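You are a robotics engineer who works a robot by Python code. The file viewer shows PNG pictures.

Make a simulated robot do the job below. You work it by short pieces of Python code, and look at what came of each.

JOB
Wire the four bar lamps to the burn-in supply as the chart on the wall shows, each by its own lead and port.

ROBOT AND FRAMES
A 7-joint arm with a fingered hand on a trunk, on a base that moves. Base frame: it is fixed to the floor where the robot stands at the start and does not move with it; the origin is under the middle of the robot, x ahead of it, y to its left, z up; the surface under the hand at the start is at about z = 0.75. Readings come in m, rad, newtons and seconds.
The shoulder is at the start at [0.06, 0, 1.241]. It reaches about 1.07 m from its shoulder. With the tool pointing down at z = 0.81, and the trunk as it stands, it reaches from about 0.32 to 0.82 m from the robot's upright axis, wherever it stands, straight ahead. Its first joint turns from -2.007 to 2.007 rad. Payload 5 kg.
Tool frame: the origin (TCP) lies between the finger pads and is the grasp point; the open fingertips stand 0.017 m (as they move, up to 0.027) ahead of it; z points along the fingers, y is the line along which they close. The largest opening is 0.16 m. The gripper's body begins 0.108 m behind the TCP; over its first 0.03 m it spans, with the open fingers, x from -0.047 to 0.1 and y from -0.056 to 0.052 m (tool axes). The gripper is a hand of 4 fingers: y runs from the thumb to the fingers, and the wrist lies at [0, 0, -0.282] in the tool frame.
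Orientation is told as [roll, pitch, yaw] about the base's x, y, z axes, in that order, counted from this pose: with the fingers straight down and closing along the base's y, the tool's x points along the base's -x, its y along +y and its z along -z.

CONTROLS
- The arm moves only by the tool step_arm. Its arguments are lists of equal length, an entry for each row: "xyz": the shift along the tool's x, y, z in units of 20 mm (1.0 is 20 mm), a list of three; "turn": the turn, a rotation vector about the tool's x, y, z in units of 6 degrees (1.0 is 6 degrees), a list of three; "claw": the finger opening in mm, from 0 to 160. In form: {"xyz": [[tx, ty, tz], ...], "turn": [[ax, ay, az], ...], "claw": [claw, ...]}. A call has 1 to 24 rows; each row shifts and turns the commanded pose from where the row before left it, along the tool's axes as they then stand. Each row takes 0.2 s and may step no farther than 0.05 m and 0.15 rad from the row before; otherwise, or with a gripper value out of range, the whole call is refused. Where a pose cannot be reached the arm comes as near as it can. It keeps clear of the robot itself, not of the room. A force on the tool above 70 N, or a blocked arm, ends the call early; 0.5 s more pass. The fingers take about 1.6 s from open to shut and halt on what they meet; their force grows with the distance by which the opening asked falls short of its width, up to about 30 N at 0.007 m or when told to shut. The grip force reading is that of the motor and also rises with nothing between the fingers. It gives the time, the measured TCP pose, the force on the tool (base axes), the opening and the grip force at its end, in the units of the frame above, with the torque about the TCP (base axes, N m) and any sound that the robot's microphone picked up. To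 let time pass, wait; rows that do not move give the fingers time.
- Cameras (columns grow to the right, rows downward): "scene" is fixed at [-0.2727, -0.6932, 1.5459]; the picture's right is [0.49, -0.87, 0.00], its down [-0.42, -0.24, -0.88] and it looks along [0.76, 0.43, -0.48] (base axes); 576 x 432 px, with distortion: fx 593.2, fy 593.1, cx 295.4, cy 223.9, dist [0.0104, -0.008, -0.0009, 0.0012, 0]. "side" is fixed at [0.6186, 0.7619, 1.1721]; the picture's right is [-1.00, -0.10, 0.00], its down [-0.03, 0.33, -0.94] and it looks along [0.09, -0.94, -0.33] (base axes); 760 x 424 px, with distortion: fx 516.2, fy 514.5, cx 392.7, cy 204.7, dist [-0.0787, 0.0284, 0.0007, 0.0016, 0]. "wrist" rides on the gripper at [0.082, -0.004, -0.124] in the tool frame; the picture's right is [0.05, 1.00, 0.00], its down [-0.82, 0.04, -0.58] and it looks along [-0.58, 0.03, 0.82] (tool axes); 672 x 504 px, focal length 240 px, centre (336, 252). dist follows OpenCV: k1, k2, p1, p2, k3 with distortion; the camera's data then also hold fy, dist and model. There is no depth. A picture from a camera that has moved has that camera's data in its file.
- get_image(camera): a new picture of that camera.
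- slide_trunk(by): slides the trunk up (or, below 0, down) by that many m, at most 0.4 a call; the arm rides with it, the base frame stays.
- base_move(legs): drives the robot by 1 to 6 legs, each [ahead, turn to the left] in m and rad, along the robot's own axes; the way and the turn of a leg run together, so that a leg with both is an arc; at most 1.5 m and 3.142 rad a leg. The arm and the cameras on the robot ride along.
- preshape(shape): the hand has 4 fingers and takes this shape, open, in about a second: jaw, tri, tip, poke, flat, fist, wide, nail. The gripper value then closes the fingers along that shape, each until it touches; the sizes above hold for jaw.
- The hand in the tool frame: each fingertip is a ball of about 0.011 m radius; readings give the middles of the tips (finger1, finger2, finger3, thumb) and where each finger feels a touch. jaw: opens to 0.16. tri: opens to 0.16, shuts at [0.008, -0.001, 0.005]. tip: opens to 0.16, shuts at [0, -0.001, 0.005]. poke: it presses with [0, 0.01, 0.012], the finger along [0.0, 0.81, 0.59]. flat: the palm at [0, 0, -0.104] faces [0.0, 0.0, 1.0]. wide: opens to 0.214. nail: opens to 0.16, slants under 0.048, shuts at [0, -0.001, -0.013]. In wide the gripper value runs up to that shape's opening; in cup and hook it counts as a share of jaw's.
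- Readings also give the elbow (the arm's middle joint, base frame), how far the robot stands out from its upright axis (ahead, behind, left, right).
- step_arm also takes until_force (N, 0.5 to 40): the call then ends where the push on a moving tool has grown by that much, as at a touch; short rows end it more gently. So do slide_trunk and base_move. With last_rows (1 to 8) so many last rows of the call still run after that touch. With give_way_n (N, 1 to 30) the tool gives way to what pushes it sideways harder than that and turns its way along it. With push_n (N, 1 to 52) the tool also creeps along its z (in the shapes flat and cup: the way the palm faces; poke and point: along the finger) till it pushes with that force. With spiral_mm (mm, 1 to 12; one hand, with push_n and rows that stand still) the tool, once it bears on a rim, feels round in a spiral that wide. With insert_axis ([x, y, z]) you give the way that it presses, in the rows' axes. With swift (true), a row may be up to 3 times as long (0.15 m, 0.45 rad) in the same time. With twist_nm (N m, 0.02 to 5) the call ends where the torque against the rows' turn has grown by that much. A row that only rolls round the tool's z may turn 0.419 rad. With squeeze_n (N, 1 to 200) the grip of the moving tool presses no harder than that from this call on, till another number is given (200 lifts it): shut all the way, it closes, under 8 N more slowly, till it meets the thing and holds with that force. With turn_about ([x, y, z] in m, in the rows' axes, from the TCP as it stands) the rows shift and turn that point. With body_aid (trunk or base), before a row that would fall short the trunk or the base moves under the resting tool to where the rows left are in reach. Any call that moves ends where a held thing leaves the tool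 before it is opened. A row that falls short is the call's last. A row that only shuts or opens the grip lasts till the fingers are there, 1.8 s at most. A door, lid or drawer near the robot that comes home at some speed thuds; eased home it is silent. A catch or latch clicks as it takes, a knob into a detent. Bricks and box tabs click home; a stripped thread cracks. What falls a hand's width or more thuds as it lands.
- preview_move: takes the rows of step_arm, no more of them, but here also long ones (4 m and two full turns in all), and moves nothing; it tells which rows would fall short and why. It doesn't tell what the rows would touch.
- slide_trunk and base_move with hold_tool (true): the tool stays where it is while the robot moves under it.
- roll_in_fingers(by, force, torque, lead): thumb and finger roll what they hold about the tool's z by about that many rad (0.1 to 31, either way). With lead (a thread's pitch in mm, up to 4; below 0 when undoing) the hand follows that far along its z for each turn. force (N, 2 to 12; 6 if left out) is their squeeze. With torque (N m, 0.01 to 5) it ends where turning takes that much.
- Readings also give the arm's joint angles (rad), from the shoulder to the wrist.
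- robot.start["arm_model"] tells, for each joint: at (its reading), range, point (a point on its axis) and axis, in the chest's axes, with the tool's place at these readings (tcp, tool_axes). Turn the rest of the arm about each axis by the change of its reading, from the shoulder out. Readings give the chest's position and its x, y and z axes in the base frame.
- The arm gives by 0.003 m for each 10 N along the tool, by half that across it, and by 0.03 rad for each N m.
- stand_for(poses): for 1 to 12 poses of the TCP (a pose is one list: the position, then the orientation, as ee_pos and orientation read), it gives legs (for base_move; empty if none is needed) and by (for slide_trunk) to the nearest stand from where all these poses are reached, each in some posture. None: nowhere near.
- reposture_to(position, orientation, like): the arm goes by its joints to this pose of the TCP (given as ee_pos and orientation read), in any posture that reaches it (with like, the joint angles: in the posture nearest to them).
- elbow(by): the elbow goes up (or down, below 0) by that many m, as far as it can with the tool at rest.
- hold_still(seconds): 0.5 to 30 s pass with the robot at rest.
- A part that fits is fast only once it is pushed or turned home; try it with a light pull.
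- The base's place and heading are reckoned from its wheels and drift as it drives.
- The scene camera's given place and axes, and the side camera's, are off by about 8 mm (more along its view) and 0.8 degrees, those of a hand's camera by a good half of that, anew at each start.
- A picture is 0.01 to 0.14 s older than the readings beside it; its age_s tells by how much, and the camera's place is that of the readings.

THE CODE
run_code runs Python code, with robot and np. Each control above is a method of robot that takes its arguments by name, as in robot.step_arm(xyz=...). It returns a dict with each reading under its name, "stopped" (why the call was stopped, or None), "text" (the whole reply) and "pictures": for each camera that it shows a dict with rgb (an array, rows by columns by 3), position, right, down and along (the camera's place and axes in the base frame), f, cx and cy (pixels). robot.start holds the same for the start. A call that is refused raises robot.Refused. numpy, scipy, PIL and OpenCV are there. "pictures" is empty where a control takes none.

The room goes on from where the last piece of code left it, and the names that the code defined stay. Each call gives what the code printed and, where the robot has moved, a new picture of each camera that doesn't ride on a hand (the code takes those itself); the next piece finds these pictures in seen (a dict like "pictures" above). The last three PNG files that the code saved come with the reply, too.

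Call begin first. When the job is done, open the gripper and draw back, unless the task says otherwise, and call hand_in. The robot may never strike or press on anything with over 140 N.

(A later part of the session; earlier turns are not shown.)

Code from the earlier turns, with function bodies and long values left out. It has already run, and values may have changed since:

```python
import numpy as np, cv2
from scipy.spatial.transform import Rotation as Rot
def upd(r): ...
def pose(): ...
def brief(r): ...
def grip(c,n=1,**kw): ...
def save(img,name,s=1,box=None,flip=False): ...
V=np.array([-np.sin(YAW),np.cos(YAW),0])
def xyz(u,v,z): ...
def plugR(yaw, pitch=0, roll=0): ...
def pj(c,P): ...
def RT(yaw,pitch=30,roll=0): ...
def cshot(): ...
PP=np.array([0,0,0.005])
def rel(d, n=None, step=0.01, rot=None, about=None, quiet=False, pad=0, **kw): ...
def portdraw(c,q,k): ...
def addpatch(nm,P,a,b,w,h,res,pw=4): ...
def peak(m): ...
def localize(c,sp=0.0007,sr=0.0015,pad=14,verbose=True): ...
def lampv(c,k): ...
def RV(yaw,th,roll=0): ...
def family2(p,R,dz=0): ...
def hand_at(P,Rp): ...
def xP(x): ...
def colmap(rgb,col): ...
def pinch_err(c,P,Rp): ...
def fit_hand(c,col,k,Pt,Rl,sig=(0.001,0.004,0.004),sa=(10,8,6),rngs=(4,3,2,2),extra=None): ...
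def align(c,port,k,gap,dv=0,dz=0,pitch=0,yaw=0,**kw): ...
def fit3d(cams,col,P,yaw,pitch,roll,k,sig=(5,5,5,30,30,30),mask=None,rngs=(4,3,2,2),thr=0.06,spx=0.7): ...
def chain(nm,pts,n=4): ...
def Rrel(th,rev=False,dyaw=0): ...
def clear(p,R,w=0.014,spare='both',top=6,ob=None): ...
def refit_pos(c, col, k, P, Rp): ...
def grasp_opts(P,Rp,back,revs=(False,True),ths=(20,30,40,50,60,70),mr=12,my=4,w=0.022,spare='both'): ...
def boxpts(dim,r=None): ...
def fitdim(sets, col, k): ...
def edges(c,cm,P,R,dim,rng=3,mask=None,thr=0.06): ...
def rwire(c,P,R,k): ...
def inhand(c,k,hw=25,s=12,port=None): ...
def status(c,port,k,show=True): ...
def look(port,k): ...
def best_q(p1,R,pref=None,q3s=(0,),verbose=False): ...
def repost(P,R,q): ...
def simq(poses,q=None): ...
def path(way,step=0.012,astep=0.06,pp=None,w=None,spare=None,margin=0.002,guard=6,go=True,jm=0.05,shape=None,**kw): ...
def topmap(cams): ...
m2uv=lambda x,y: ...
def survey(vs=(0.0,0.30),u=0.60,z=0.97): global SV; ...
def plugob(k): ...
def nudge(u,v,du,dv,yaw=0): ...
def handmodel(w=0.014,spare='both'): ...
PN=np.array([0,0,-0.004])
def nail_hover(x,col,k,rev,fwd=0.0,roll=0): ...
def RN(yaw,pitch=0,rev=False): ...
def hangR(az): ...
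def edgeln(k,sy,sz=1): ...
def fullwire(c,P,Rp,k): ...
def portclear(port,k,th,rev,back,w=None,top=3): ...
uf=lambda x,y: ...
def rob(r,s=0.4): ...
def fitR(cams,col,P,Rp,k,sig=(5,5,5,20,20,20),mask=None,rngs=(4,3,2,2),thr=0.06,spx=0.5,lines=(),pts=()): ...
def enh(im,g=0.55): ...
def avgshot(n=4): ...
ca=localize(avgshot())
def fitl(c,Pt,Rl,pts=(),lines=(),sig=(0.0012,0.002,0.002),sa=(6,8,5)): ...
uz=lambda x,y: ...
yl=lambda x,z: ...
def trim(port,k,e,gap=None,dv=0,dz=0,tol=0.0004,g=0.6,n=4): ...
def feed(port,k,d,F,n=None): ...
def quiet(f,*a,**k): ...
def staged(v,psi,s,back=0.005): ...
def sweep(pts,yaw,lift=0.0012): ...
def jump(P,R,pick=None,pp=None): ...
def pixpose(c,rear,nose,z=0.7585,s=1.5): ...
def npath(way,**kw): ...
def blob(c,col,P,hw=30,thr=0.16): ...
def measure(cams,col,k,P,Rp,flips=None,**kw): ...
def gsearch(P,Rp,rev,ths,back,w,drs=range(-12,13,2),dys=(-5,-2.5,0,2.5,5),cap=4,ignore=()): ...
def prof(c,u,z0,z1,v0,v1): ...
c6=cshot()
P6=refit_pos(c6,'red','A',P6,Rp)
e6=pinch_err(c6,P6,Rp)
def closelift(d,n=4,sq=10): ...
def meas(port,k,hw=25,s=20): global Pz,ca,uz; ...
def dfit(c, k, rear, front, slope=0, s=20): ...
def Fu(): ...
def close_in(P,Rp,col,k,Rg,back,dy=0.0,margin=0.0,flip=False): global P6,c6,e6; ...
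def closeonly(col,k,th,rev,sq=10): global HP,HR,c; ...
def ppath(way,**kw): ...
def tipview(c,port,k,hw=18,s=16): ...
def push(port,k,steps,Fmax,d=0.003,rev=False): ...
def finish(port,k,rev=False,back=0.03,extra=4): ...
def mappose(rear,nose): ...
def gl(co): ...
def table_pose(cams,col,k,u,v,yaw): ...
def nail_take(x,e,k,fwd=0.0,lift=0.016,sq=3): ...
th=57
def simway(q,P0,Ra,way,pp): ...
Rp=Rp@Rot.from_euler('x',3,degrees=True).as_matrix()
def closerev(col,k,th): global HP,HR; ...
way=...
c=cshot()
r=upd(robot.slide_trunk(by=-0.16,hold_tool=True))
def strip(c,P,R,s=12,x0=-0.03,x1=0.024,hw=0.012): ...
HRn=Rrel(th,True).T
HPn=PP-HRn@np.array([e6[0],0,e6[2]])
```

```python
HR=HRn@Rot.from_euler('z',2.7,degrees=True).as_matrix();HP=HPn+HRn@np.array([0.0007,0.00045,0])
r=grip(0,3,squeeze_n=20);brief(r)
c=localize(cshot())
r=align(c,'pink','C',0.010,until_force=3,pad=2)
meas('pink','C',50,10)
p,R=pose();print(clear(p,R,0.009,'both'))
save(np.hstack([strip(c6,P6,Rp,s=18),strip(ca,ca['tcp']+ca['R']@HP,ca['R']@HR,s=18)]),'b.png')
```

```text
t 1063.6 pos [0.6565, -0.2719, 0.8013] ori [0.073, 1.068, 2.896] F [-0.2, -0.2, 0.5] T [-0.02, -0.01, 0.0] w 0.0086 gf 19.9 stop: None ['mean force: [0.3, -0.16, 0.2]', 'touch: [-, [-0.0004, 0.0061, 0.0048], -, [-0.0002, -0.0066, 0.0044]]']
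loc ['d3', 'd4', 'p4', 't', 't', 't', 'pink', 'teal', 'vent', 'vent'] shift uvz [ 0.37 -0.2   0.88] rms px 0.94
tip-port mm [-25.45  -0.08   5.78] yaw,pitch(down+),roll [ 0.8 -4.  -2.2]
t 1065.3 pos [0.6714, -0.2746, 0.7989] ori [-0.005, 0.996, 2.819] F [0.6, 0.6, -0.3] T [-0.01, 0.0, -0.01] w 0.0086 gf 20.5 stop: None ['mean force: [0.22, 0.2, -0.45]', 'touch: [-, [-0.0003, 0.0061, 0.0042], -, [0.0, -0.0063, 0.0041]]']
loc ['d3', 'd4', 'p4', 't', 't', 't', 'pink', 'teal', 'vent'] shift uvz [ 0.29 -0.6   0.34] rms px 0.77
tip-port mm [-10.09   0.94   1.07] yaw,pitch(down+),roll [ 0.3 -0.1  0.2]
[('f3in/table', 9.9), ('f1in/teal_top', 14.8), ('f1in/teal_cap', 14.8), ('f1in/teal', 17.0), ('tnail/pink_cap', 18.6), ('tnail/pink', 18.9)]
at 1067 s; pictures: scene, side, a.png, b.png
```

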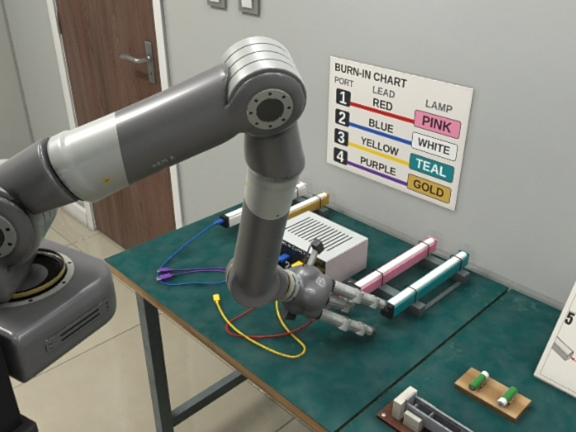

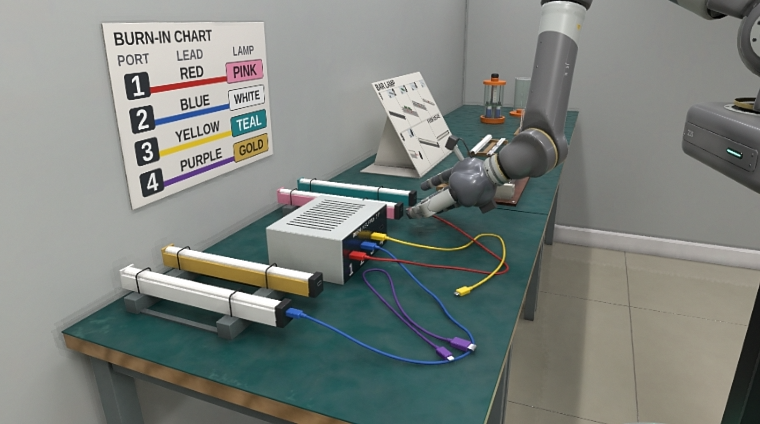

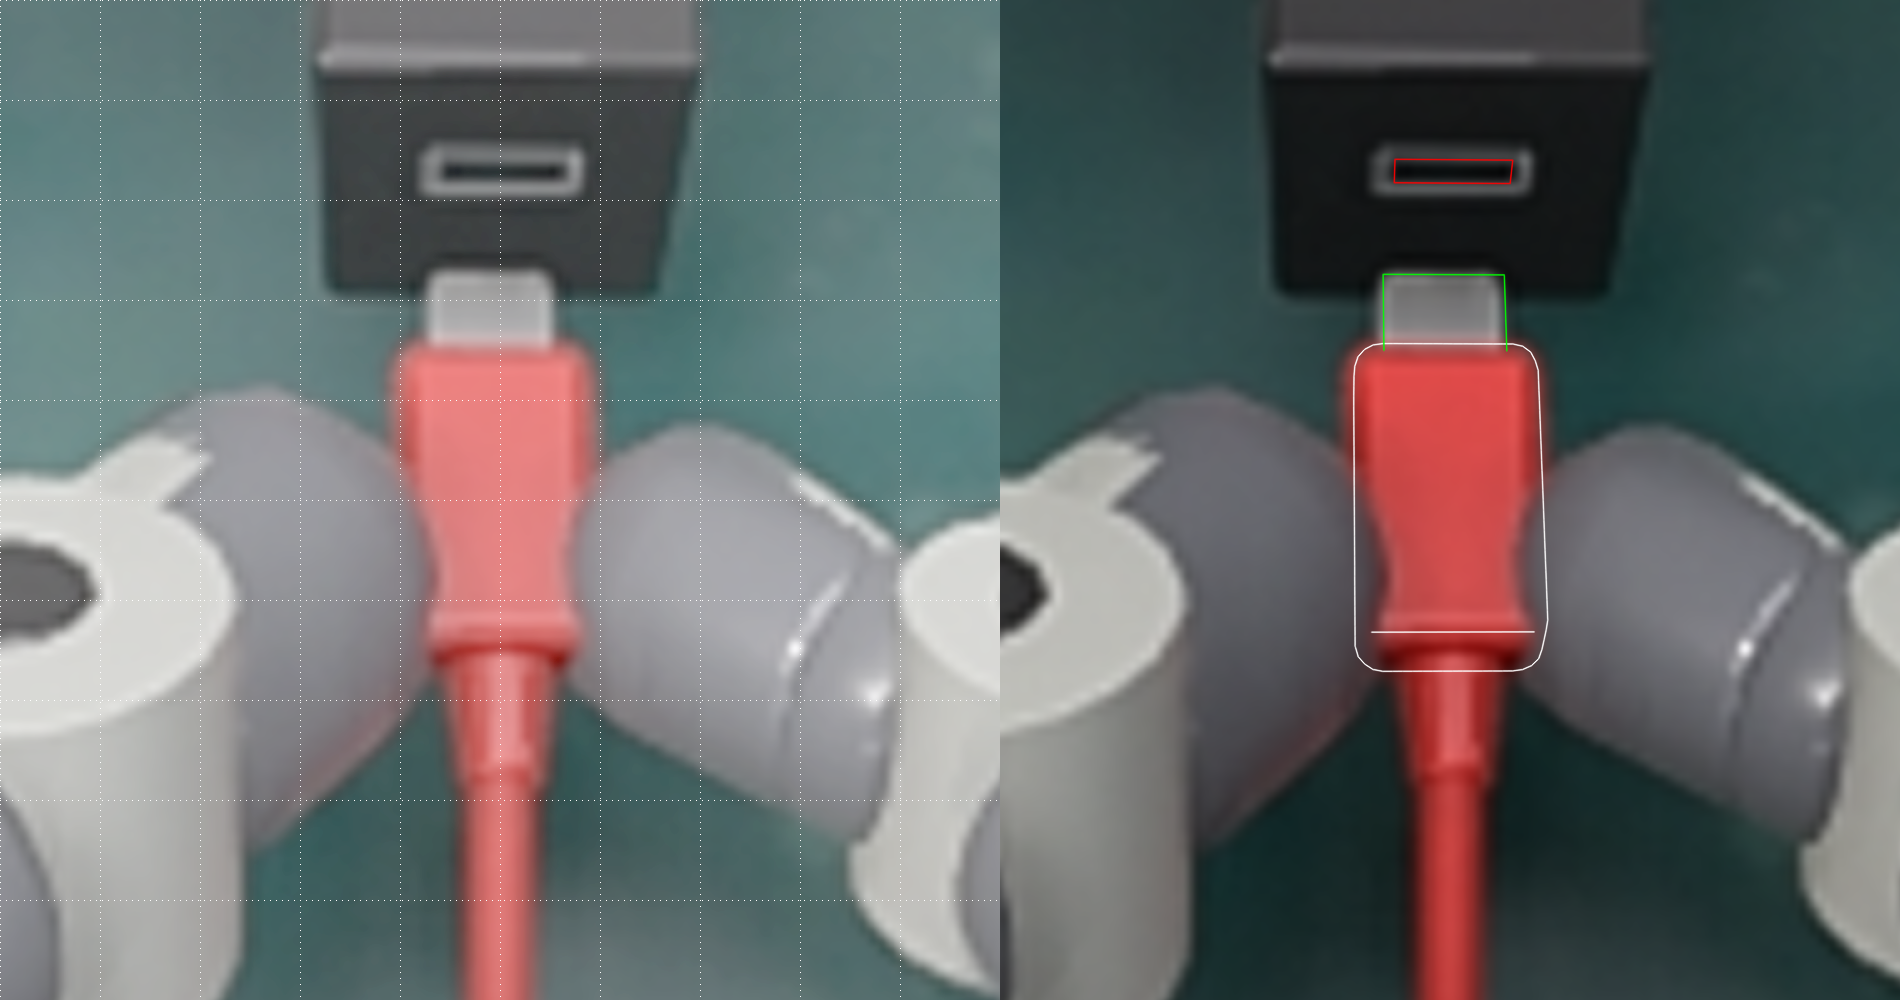

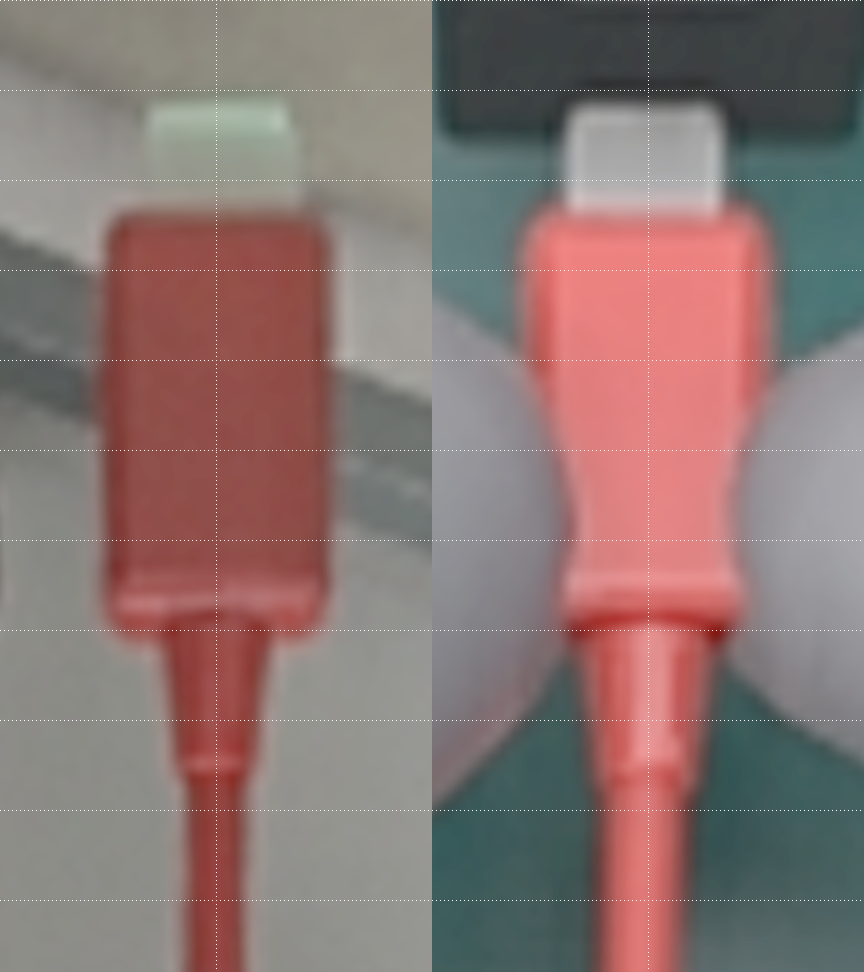

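```python
HP=HP+HR@np.array([0,0.0001,0])
c,e=look('pink','C')
c,e=trim('pink','C',e,gap=0.002,tol=0.0003,n=6)
save(tipview(c,'pink','C',24,18),'a.png')
```

```text
loc ['d3', 'd4', 'p4', 't', 't', 't', 'pink', 'teal', 'vent'] shift uvz [ 0.29 -0.6   0.35] rms px 0.78
tip-port mm [-10.09   1.04   1.07] yaw,pitch(down+),roll [ 0.3 -0.1  0.2]
   F uvz [ 0.  -0.4 -0.2] ['touch: [-, [0.0002, 0.006, 0.0051], -, [-0.0002, -0.0062, 0.0041]]'] 0.0086 20.4
tip-port mm [-5.02 -0.1   0.2 ] yaw,pitch(down+),roll [ 0.2 -0.2  0.2]
tip-port mm [-3.71  0.66  0.18] yaw,pitch(down+),roll [ 0.2 -0.1  0.1]
tip-port mm [-3.06  0.22 -1.01] yaw,pitch(down+),roll [ 0.3 -0.1  0.2]
tip-port mm [-1.5   0.08 -0.43] yaw,pitch(down+),roll [ 0.2 -0.1  0.2]
tip-port mm [-1.5   0.08 -0.44] yaw,pitch(down+),roll [ 0.2 -0.1  0.2]
tip-port mm [-1.5   0.06 -0.44] yaw,pitch(down+),roll [ 0.2 -0.1  0.2]
loc ['d3', 'd4', 'p4', 't', 't', 'teal', 'vent'] shift uvz [ 0.33 -0.6   0.31] rms px 0.91
tip-port mm [-1.5   0.07 -0.45] yaw,pitch(down+),roll [ 0.2 -0.1  0.2]
   F uvz [0.2 0.2 0.1] ['touch: [-, [0.0003, 0.0059, 0.0043], -, [-0.0002, -0.0068, 0.0041]]'] 0.0086 20.6
at 1077 s; pictures: scene, side, a.png
```

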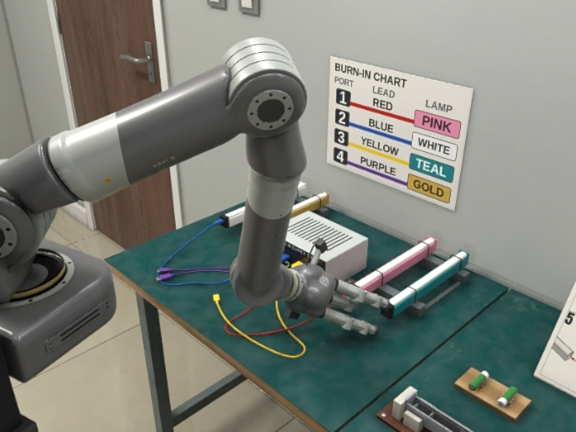

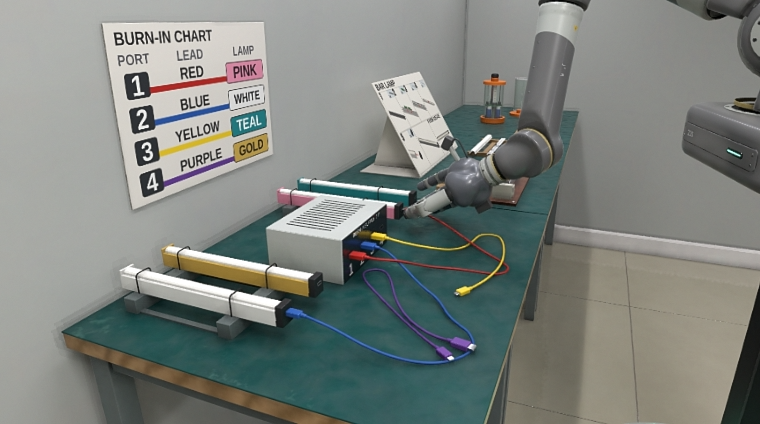

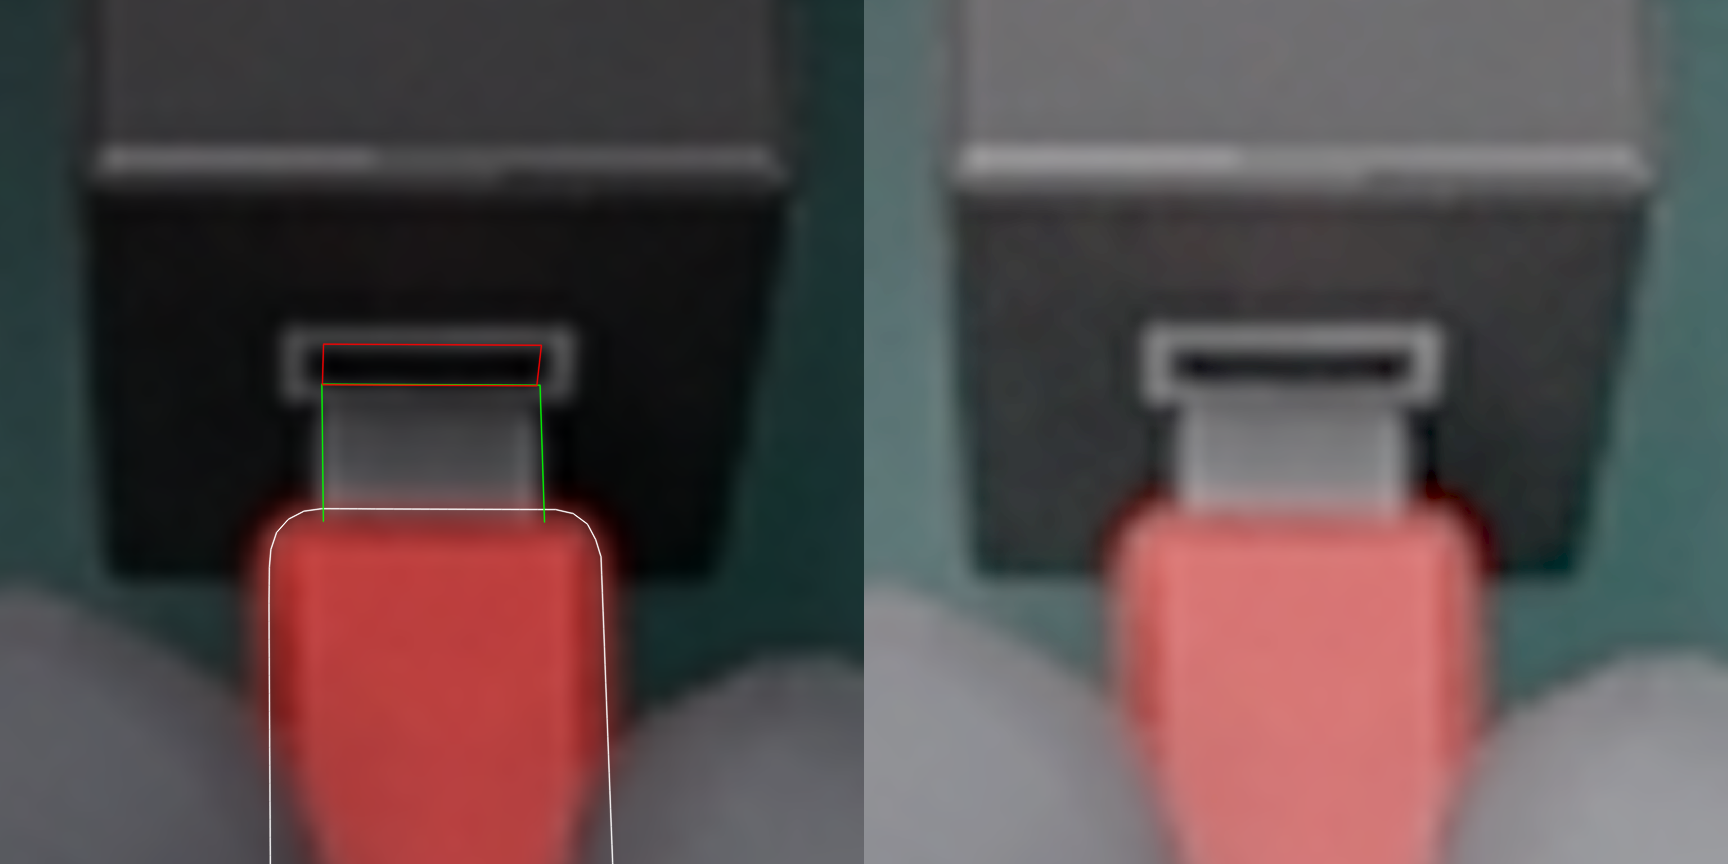

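```python
c,e,snap=push('pink','C',3,5,d=0.002,rev=True)
```

```text
tip-port mm [-0.87 -0.55  0.07] yaw,pitch(down+),roll [ 0.2 -0.1  0.2]
   F [-0.1  0.6 -0.9] [] ['touch: [-, [0.0005, 0.006, 0.0051], -, [0.0001, -0.0058, 0.0033]]'] 0.0086
tip-port mm [ 0.95 -0.72 -0.4 ] yaw,pitch(down+),roll [ 0.3 -0.1  0.2]
   F [-2.7 -0.  -0.3] [] ['touch: [-, [-0.0001, 0.0053, 0.0052], -, [0.0, -0.0052, 0.0042]]'] 0.0087
tip-port mm [ 1.83 -0.74 -0.52] yaw,pitch(down+),roll [ 0.2 -0.   0.2]
   F [-5.1  0.1 -0.4] [] ['touch: [-, [-0.0008, 0.0068, 0.0048], -, [0.0003, -0.0065, 0.0041]]'] 0.0092
at 1081 s; pictures: scene, side, a.png
```

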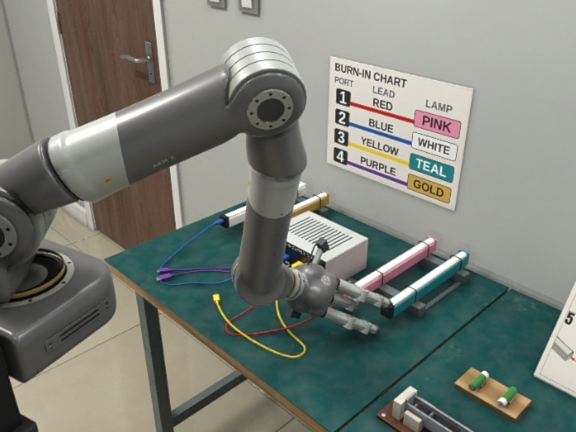

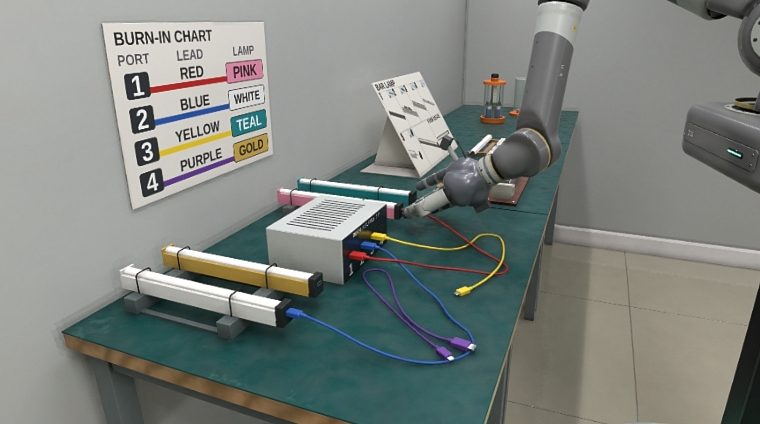

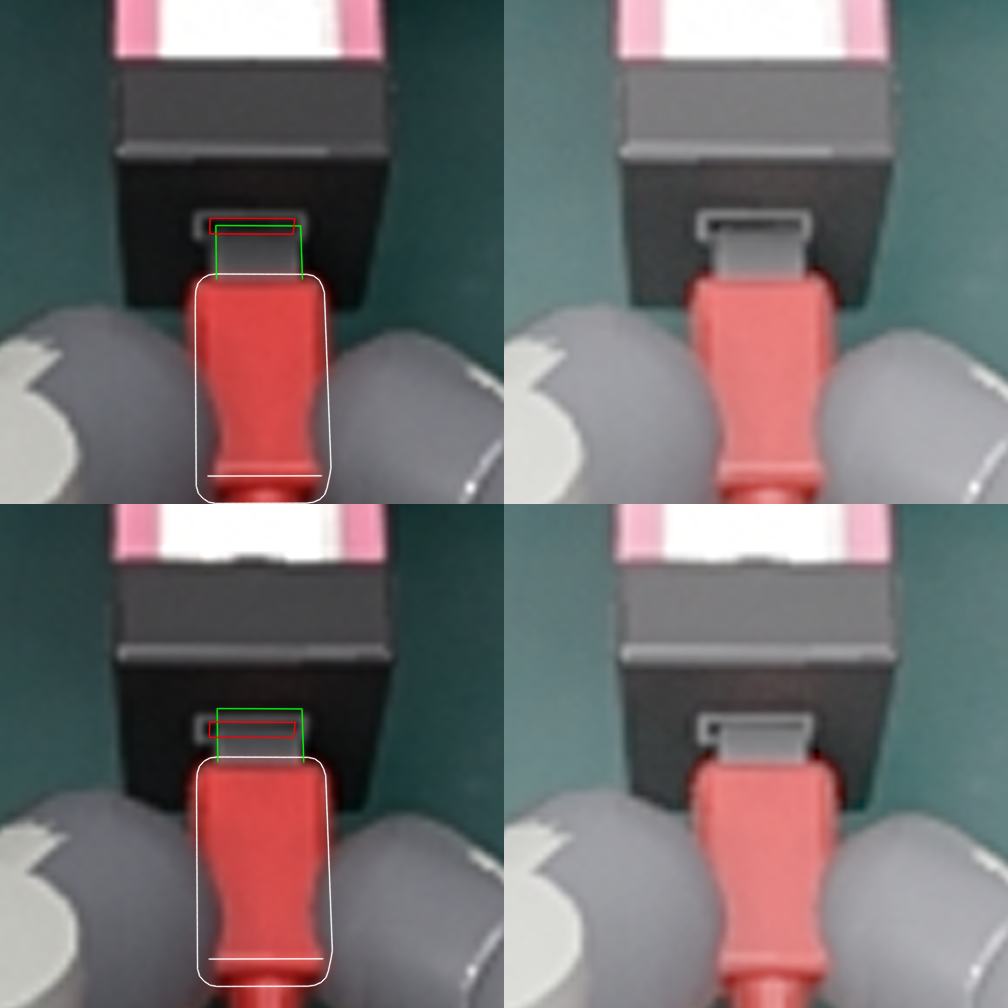

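```python
r=rel(V*0.0007,n=2,pad=1,quiet=True)
c,e,snap=push('pink','C',2,9,d=0.002,rev=True)
```

```text
tip-port mm [ 2.22 -0.53  0.14] yaw,pitch(down+),roll [-0.   0.   0.2]
   F [-6.7 -0.4 -0.9] [] ['touch: [-, [-0.0001, 0.0069, 0.004], -, [-0.0004, -0.0063, 0.0044]]'] 0.0092
tip-port mm [ 3.27 -0.46 -0.18] yaw,pitch(down+),roll [0.2 0.  0.2]
   F [-8.2  0.5 -0.4] [] ['touch: [-, [-0.0006, 0.0064, 0.0054], -, [0.0, -0.0071, 0.0035]]'] 0.0093
at 1085 s; pictures: scene, side, a.png
```

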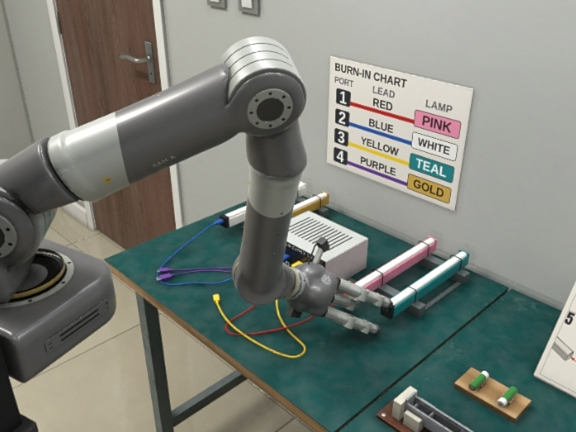

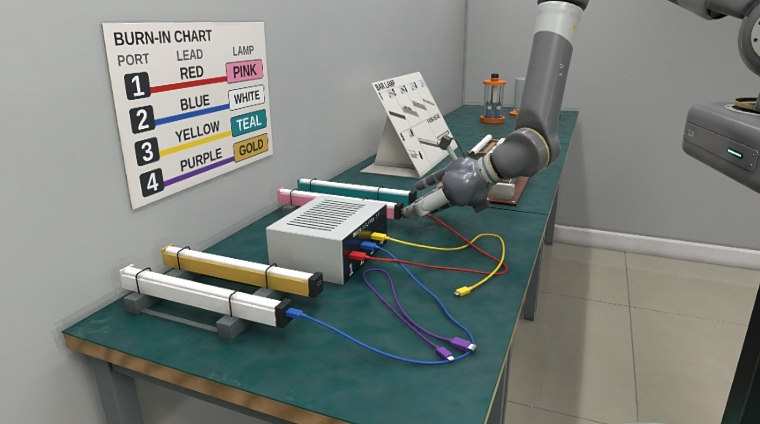

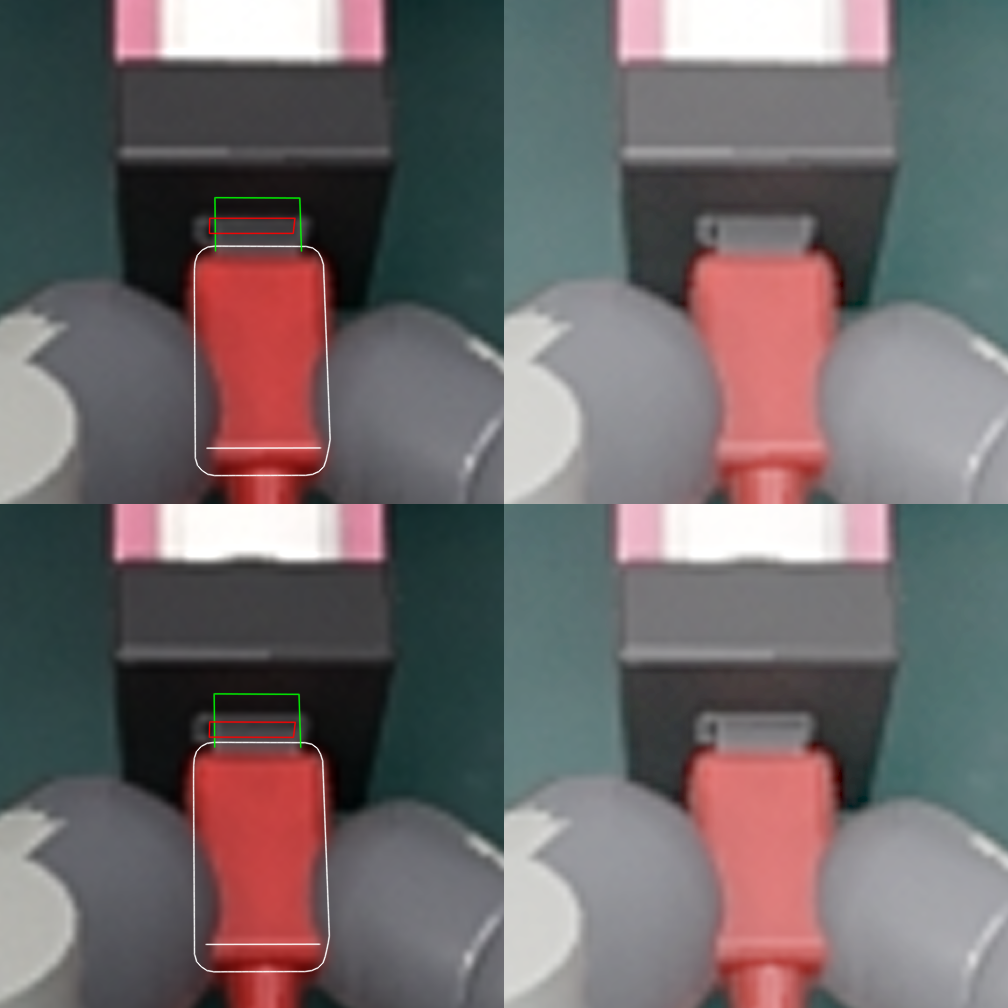

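```python
c,e,snap=push('pink','C',3,12,d=0.002,rev=True)
```

```text
tip-port mm [ 6.38 -0.19 -0.15] yaw,pitch(down+),roll [0.2 0.  0.2]
   F [-8.2 -0.  -0.6] ['heard: snap'] ['touch: [-, [-0.0004, 0.0067, 0.0054], -, [0.0001, -0.0061, 0.004]]'] 0.009
at 1087 s; pictures: scene, side, a.png
```

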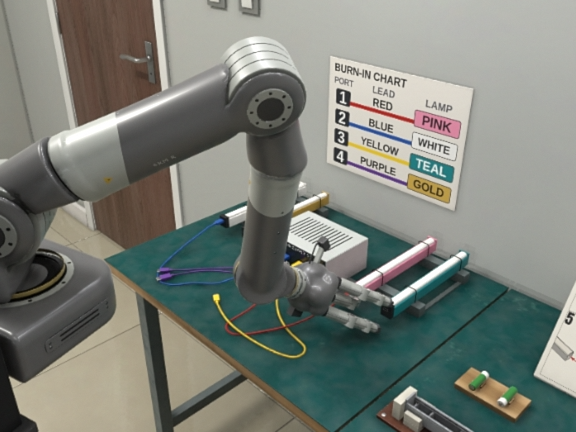

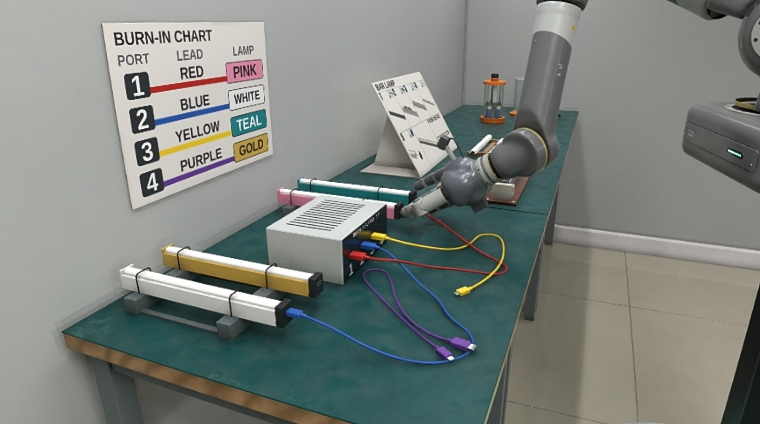

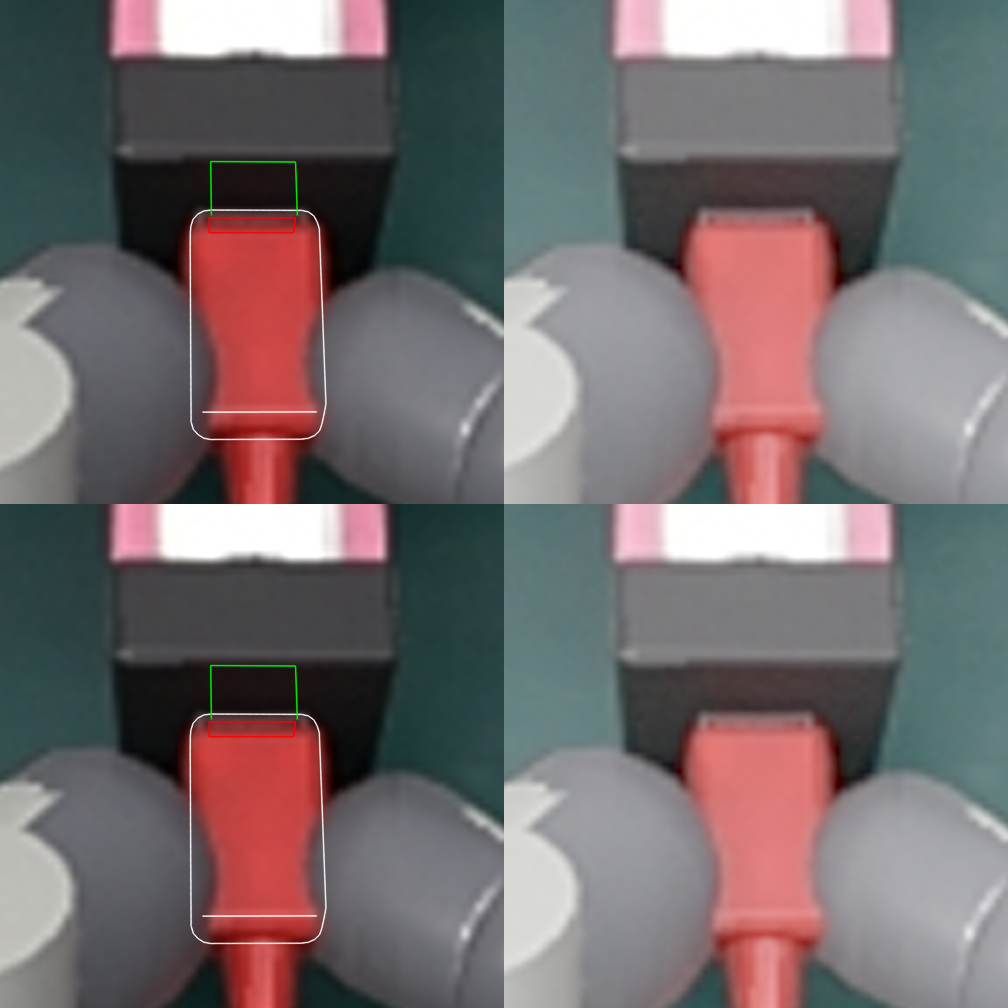

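```python
c,e,r=feed('pink','C',0.0015,6);im0=tipview(c,'pink','C',36,7)
finish('pink','C',rev=True)
save(im0,'a.png')
```

```text
tip-port mm [ 7.2  -0.36  0.17] yaw,pitch(down+),roll [0.2 0.  0.3]
   F [-8.   0.4 -1.1] [] ['touch: [-, [0.0001, 0.0071, 0.0048], -, [0.0, -0.0056, 0.0037]]'] 0.009
tip-port mm [ 7.7  -0.29 -0.35] yaw,pitch(down+),roll [0.2 0.1 0.3]
   F [-10.7   1.6  -0.2] [] ['touch: [-, [0.0003, 0.007, 0.0053], -, [0.0003, -0.0064, 0.0039]]'] 0.0091
tip-port mm [ 7.02 -0.41  0.18] yaw,pitch(down+),roll [ 0.3 -0.1  0.2]
   F [-1.6  1.  -1.1] [] ['touch: [-, [-0.0007, 0.0059, 0.0052], -, [0.0001, -0.006, 0.0042]]'] 0.009
tip-port mm [ 6.48 -0.55 -0.13] yaw,pitch(down+),roll [ 0.3 -0.2  0.2]
   F [ 3.   1.6 -0.5] [] ['touch: [-, [-0.0001, 0.0064, 0.0052], -, [-0.0006, -0.0071, 0.0042]]'] 0.009
tip-port mm [ 6.83 -0.64  0.3 ] yaw,pitch(down+),roll [ 0.3 -0.1  0.2]
   F [-0.5  1.2 -1.6] [] ['touch: [-, [0.0002, 0.0059, 0.0055], -, [0.0003, -0.0069, 0.0039]]'] 0.0091
t 1096.3 pos [0.6871, -0.2818, 0.7982] ori [-0.005, 0.997, 2.82] F [-1.3, -0.1, 0.5] T [0.01, 0.0, 0.01] w 0.0167 gf 0.0 stop: None ['mean force: [-0.25, 0.33, -0.54]']
t 1098.0 pos [0.6684, -0.2742, 0.8192] ori [-0.002, 0.997, 2.818] F [-0.2, 0.0, 0.0] T [-0.01, 0.0, 0.04] w 0.0169 gf 0.1 stop: None []
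rows 4 least clearance ('fnail/pink_plug', 23.7, 1) joint margin (0.23, 4) q end [ 1.   0.8  0.4  2.3  0.1 -1.   1.5]
t 1100.8 pos [0.67, -0.2748, 0.8794] ori [-0.004, 1.0, 2.821] F [0.1, -0.3, -0.2] T [0.0, 0.0, -0.04] w 0.0169 gf 0.0 stop: None []
   q [0.981, 0.799, 0.393, 2.328, 0.068, -1.011, 1.529]
loc ['d1', 'd2', 'd4', 'p4', 't', 't', 't', 't', 't', 'vent', 'vent', 'vent'] shift uvz [ 0.25 -0.04  1.41] rms px 0.63
at 1101 s; pictures: scene, side, b.png, a.png
```

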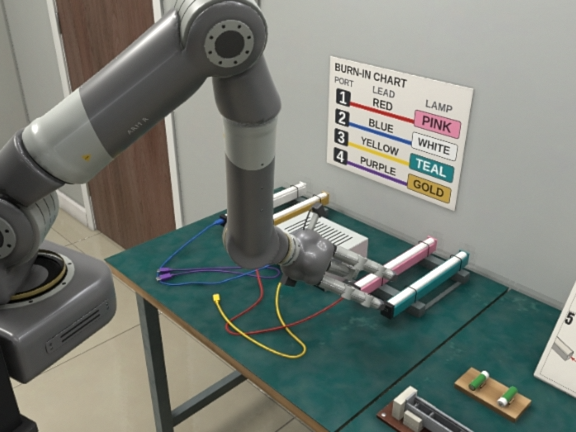

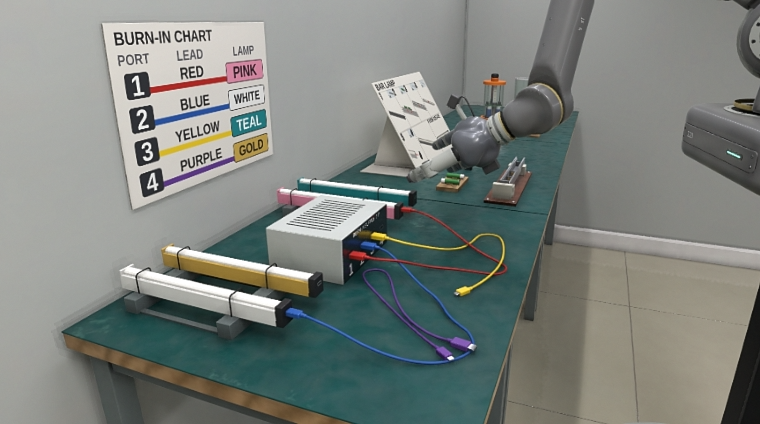

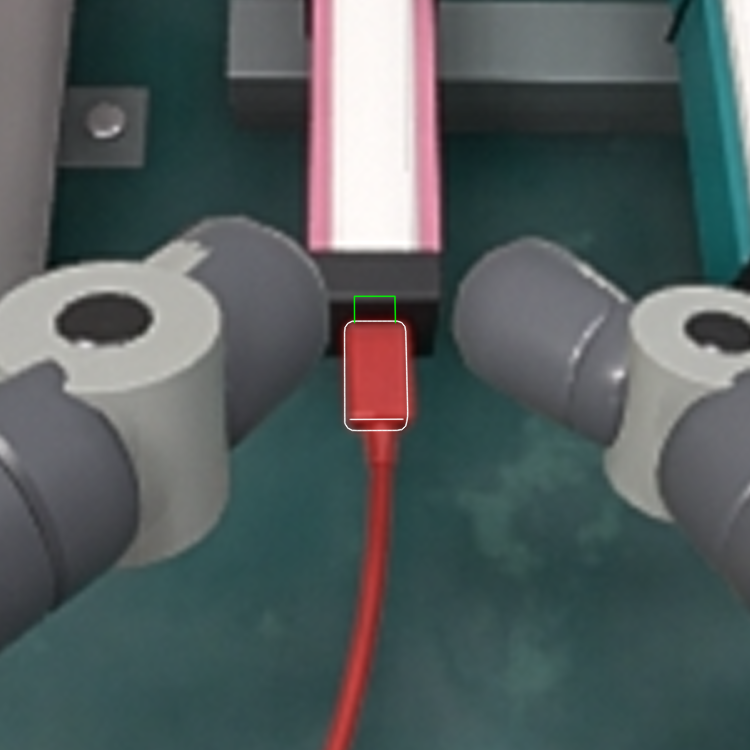

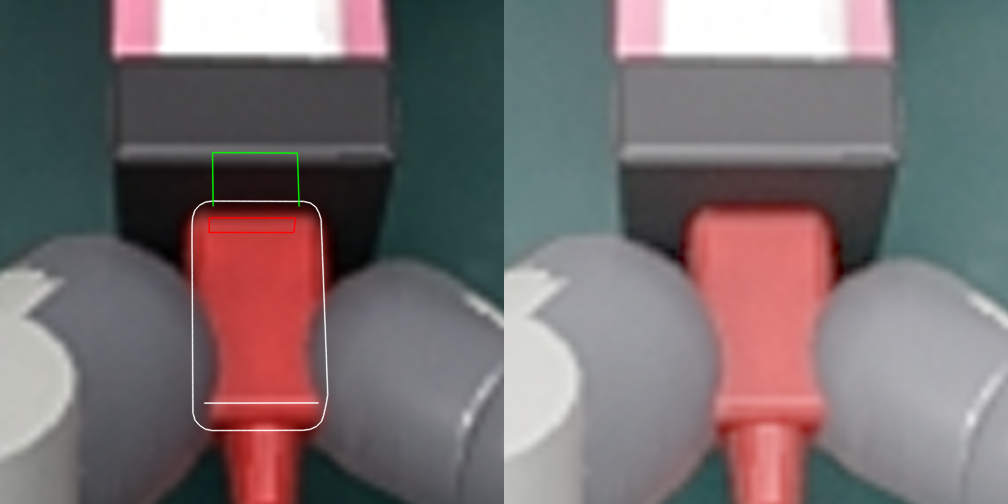

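```python
p,R=pose()
path([(xyz(0.64,-0.08,0.95),plugR(0,-40)@HR.T)],guard=0,step=0.03,astep=0.12)
r=upd(robot.slide_trunk(by=0.15,hold_tool=True));brief(r);print(r['joint angles'],r['chest position'])
```

```text
rows 6 least clearance ('tnail/supply', 78.7, 1) joint margin (0.22, 4) q end [ 0.6  0.3  0.1  2.2 -0.1  0.4  1.3]
t 1103.0 pos [0.5943, -0.2485, 0.9541] ori [0.032, 0.295, 2.841] F [-0.3, 0.3, 1.0] T [-0.05, 0.02, 0.0] w 0.0172 gf 0.2 stop: None []
   q [0.611, 0.333, 0.096, 2.175, -0.091, 0.393, 1.243]
t 1105.8 pos [0.5939, -0.2476, 0.9538] ori [0.032, 0.293, 2.839] F [0.5, 0.8, 0.2] T [0.01, -0.03, 0.01] w 0.0172 gf 0.0 stop: None []
[0.576, 0.693, 0.058, 2.157, 0.108, 0.0, 1.229] [0.0879, -0.0005, 1.3156]
at 1106 s; pictures: scene, side
```

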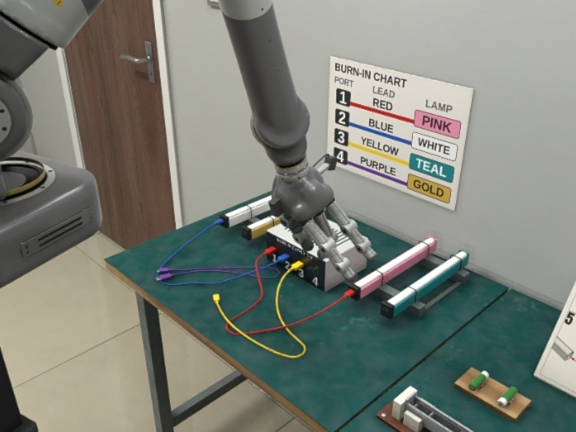

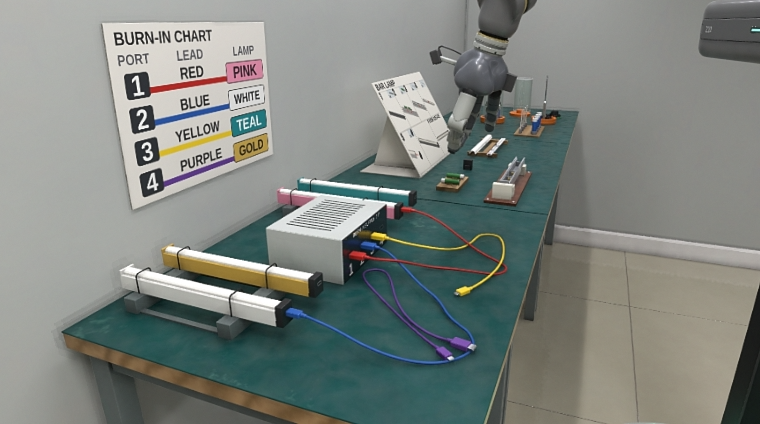

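```python
grip(160,1,squeeze_n=200)
Ps=xyz(0.60,0.08,0.96);Rs=RT(60,-5)
qs=best_q(Ps-Rs@PP,Rs,q3s=(-0.4,0,0.4),verbose=True)
way=[(xyz(0.565,0.147,0.755),RN(60)),(xyz(0.56,0.14,0.78),RN(60)),(xyz(0.51,0.09,0.78),RN(130)),(xyz(0.46,0.02,0.776),RN(185)),(xyz(0.42,0.0,0.768),RN(195,-15)),(xyz(0.415,0.0,0.72),RN(195,-45))]
for q in qs:
    print(q.round(2));simway(q,Ps,Rs,way,PN)
```

```text
[-0.2   0.74 -0.4   2.03 -2.58 -0.59  0.47]
    [-0.2   0.74 -0.4   2.03  0.26  0.59 -2.98]
    [ 0.14  0.69  0.    2.03 -0.29  0.56 -2.49]
    [ 0.48  0.74  0.4   2.03  2.65 -0.66  1.38]
    [ 0.48  0.74  0.4   2.03 -0.83  0.66 -2.1 ]
[-0.2   0.74 -0.4   2.03 -2.58 -0.59  0.47]
   [-0.02  1.19 -0.04  1.89 -2.52 -0.08  0.22] (0.31, 5)
   [-0.01  1.12 -0.05  1.96 -2.52 -0.09  0.21] (0.34, 5)
   [ 0.13  1.11 -0.01  2.12 -3.23  0.09 -0.51] (-0.37, 5)
   [ 0.14  1.14 -0.17  2.24 -3.81  0.32 -1.1 ] (-0.95, 5)
   [ 0.01  1.35 -0.34  2.41 -3.86  1.09 -1.58] (-1.0, 5)
   [ 0.06  1.88 -0.28  2.22 -4.09  2.21 -2.16] (-1.23, 5)
[-0.2   0.74 -0.4   2.03  0.26  0.59 -2.98]
   [-0.02  1.19 -0.04  1.89  0.57  0.08 -2.95] (0.02, 7)
   [-0.01  1.12 -0.04  1.96  0.56  0.08 -2.96] (0.04, 7)
   [ 0.13  1.11 -0.01  2.12 -0.06 -0.1  -3.59] (-0.58, 7)
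   [ 0.12  1.14 -0.18  2.24 -0.53 -0.33 -4.05] (-1.05, 7)
   [ 0.04  1.34 -0.32  2.41 -0.13 -1.07 -4.18] (-1.18, 7)
   [ 0.48  1.78 -0.19  2.22  0.24 -2.01 -4.25] (-1.25, 7)
[ 0.14  0.69  0.    2.03 -0.29  0.56 -2.49]
   [ 0.03  1.19  0.01  1.89 -0.15  0.07 -2.26] (0.54, 4)
   [ 0.04  1.12  0.01  1.96 -0.15  0.07 -2.27] (0.61, 4)
   [ 0.04  1.11 -0.09  2.12 -0.73 -0.13 -2.85] (0.15, 7)
   [-0.2   1.24 -0.45  2.24 -0.83 -0.6  -3.41] (-0.41, 7)
   [-0.23  1.46 -0.48  2.41 -0.14 -1.23 -3.81] (-0.81, 7)
   [ 0.23  1.83 -0.25  2.22  0.46 -2.15 -3.95] (-0.95, 7)
[ 0.48  0.74  0.4   2.03  2.65 -0.66  1.38]
   [ 0.09  1.19  0.07  1.89  2.34 -0.1   1.58] (0.27, 5)
   [ 0.11  1.12  0.07  1.96  2.33 -0.1   1.58] (0.53, 5)
   [-0.18  1.15 -0.29  2.12  1.87  0.33  0.72] (0.45, 4)
   [-0.35  1.32 -0.57  2.24  1.91  0.75 -0.47] (0.33, 4)
   [-0.4   1.55 -0.56  2.41  2.28  1.34 -1.19] (0.16, 4)
   [-0.42  2.02 -0.33  2.22  2.53  2.2  -1.69] (0.16, 4)
[ 0.48  0.74  0.4   2.03 -0.83  0.66 -2.1 ]
   [ 0.09  1.19  0.07  1.89 -0.9   0.1  -1.57] (0.54, 4)
   [ 0.11  1.13  0.08  1.96 -0.9   0.11 -1.58] (0.61, 4)
   [-0.2   1.16 -0.31  2.12 -1.12 -0.36 -2.21] (0.45, 4)
   [-0.42  1.37 -0.62  2.24 -0.82 -0.84 -3.12] (-0.12, 7)
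   [-0.39  1.55 -0.55  2.41 -0.11 -1.33 -3.6 ] (-0.6, 7)
   [ 0.07  1.88 -0.28  2.22  0.6  -2.2  -3.76] (-0.76, 7)
at 1107 s; pictures: scene, side
```

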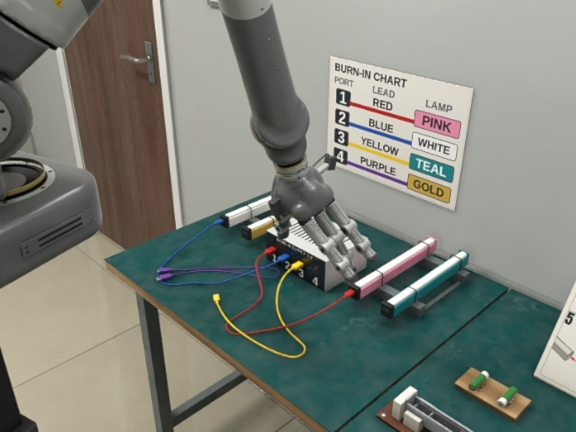

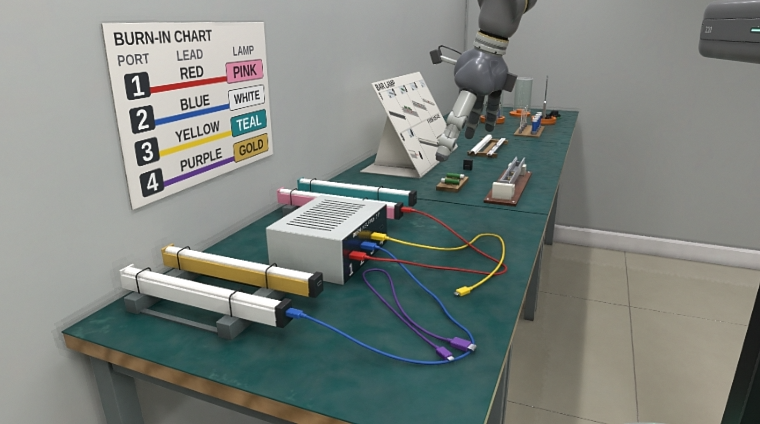

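```python
repost(Ps,Rs,qs[3])
SV=[localize(cshot(),verbose=False)]
path([(xyz(0.60,0.33,0.96),RT(60,-5))],step=0.035,astep=0.12,guard=0);SV.append(localize(cshot(),verbose=False))
path([(xyz(0.60,-0.04,0.96),RT(60,-5))],step=0.035,astep=0.12,guard=0);SV.append(localize(cshot(),verbose=False))
_=topmap(SV)
```

```text
t 1112.4 pos [0.6, -0.0853, 0.9662] ori [-0.002, 0.085, 0.778] F [-0.3, -0.3, -0.5] T [0.0, 0.02, 0.01] w 0.1592 gf 0.1 stop: None []
q [0.49, 0.738, 0.41, 2.032, 2.639, -0.661, 1.388]
rows 8 least clearance ('', 99, 0) joint margin (0.06, 5) q end [ 0.   0.9  0.4  1.7  2.8 -0.9  1.8]
t 1114.9 pos [0.6664, 0.1591, 0.9617] ori [-0.003, 0.091, 0.769] F [0.0, -0.3, -0.2] T [0.02, 0.0, 0.02] w 0.1592 gf 0.2 stop: None []
   q [0.148, 0.951, 0.628, 1.719, 2.625, -0.972, 1.937]
rows 11 least clearance ('', 99, 0) joint margin (0.26, 5) q end [ 0.9  0.8  0.6  2.   2.4 -0.8  1.3]
t 1118.0 pos [0.571, -0.1983, 0.9659] ori [0.0, 0.084, 0.782] F [-0.4, -0.3, -0.5] T [0.0, -0.02, -0.01] w 0.1592 gf 0.1 stop: None []
   q [0.902, 0.799, 0.602, 2.025, 2.438, -0.761, 1.332]
at 1118 s; pictures: scene, side, map.png
```

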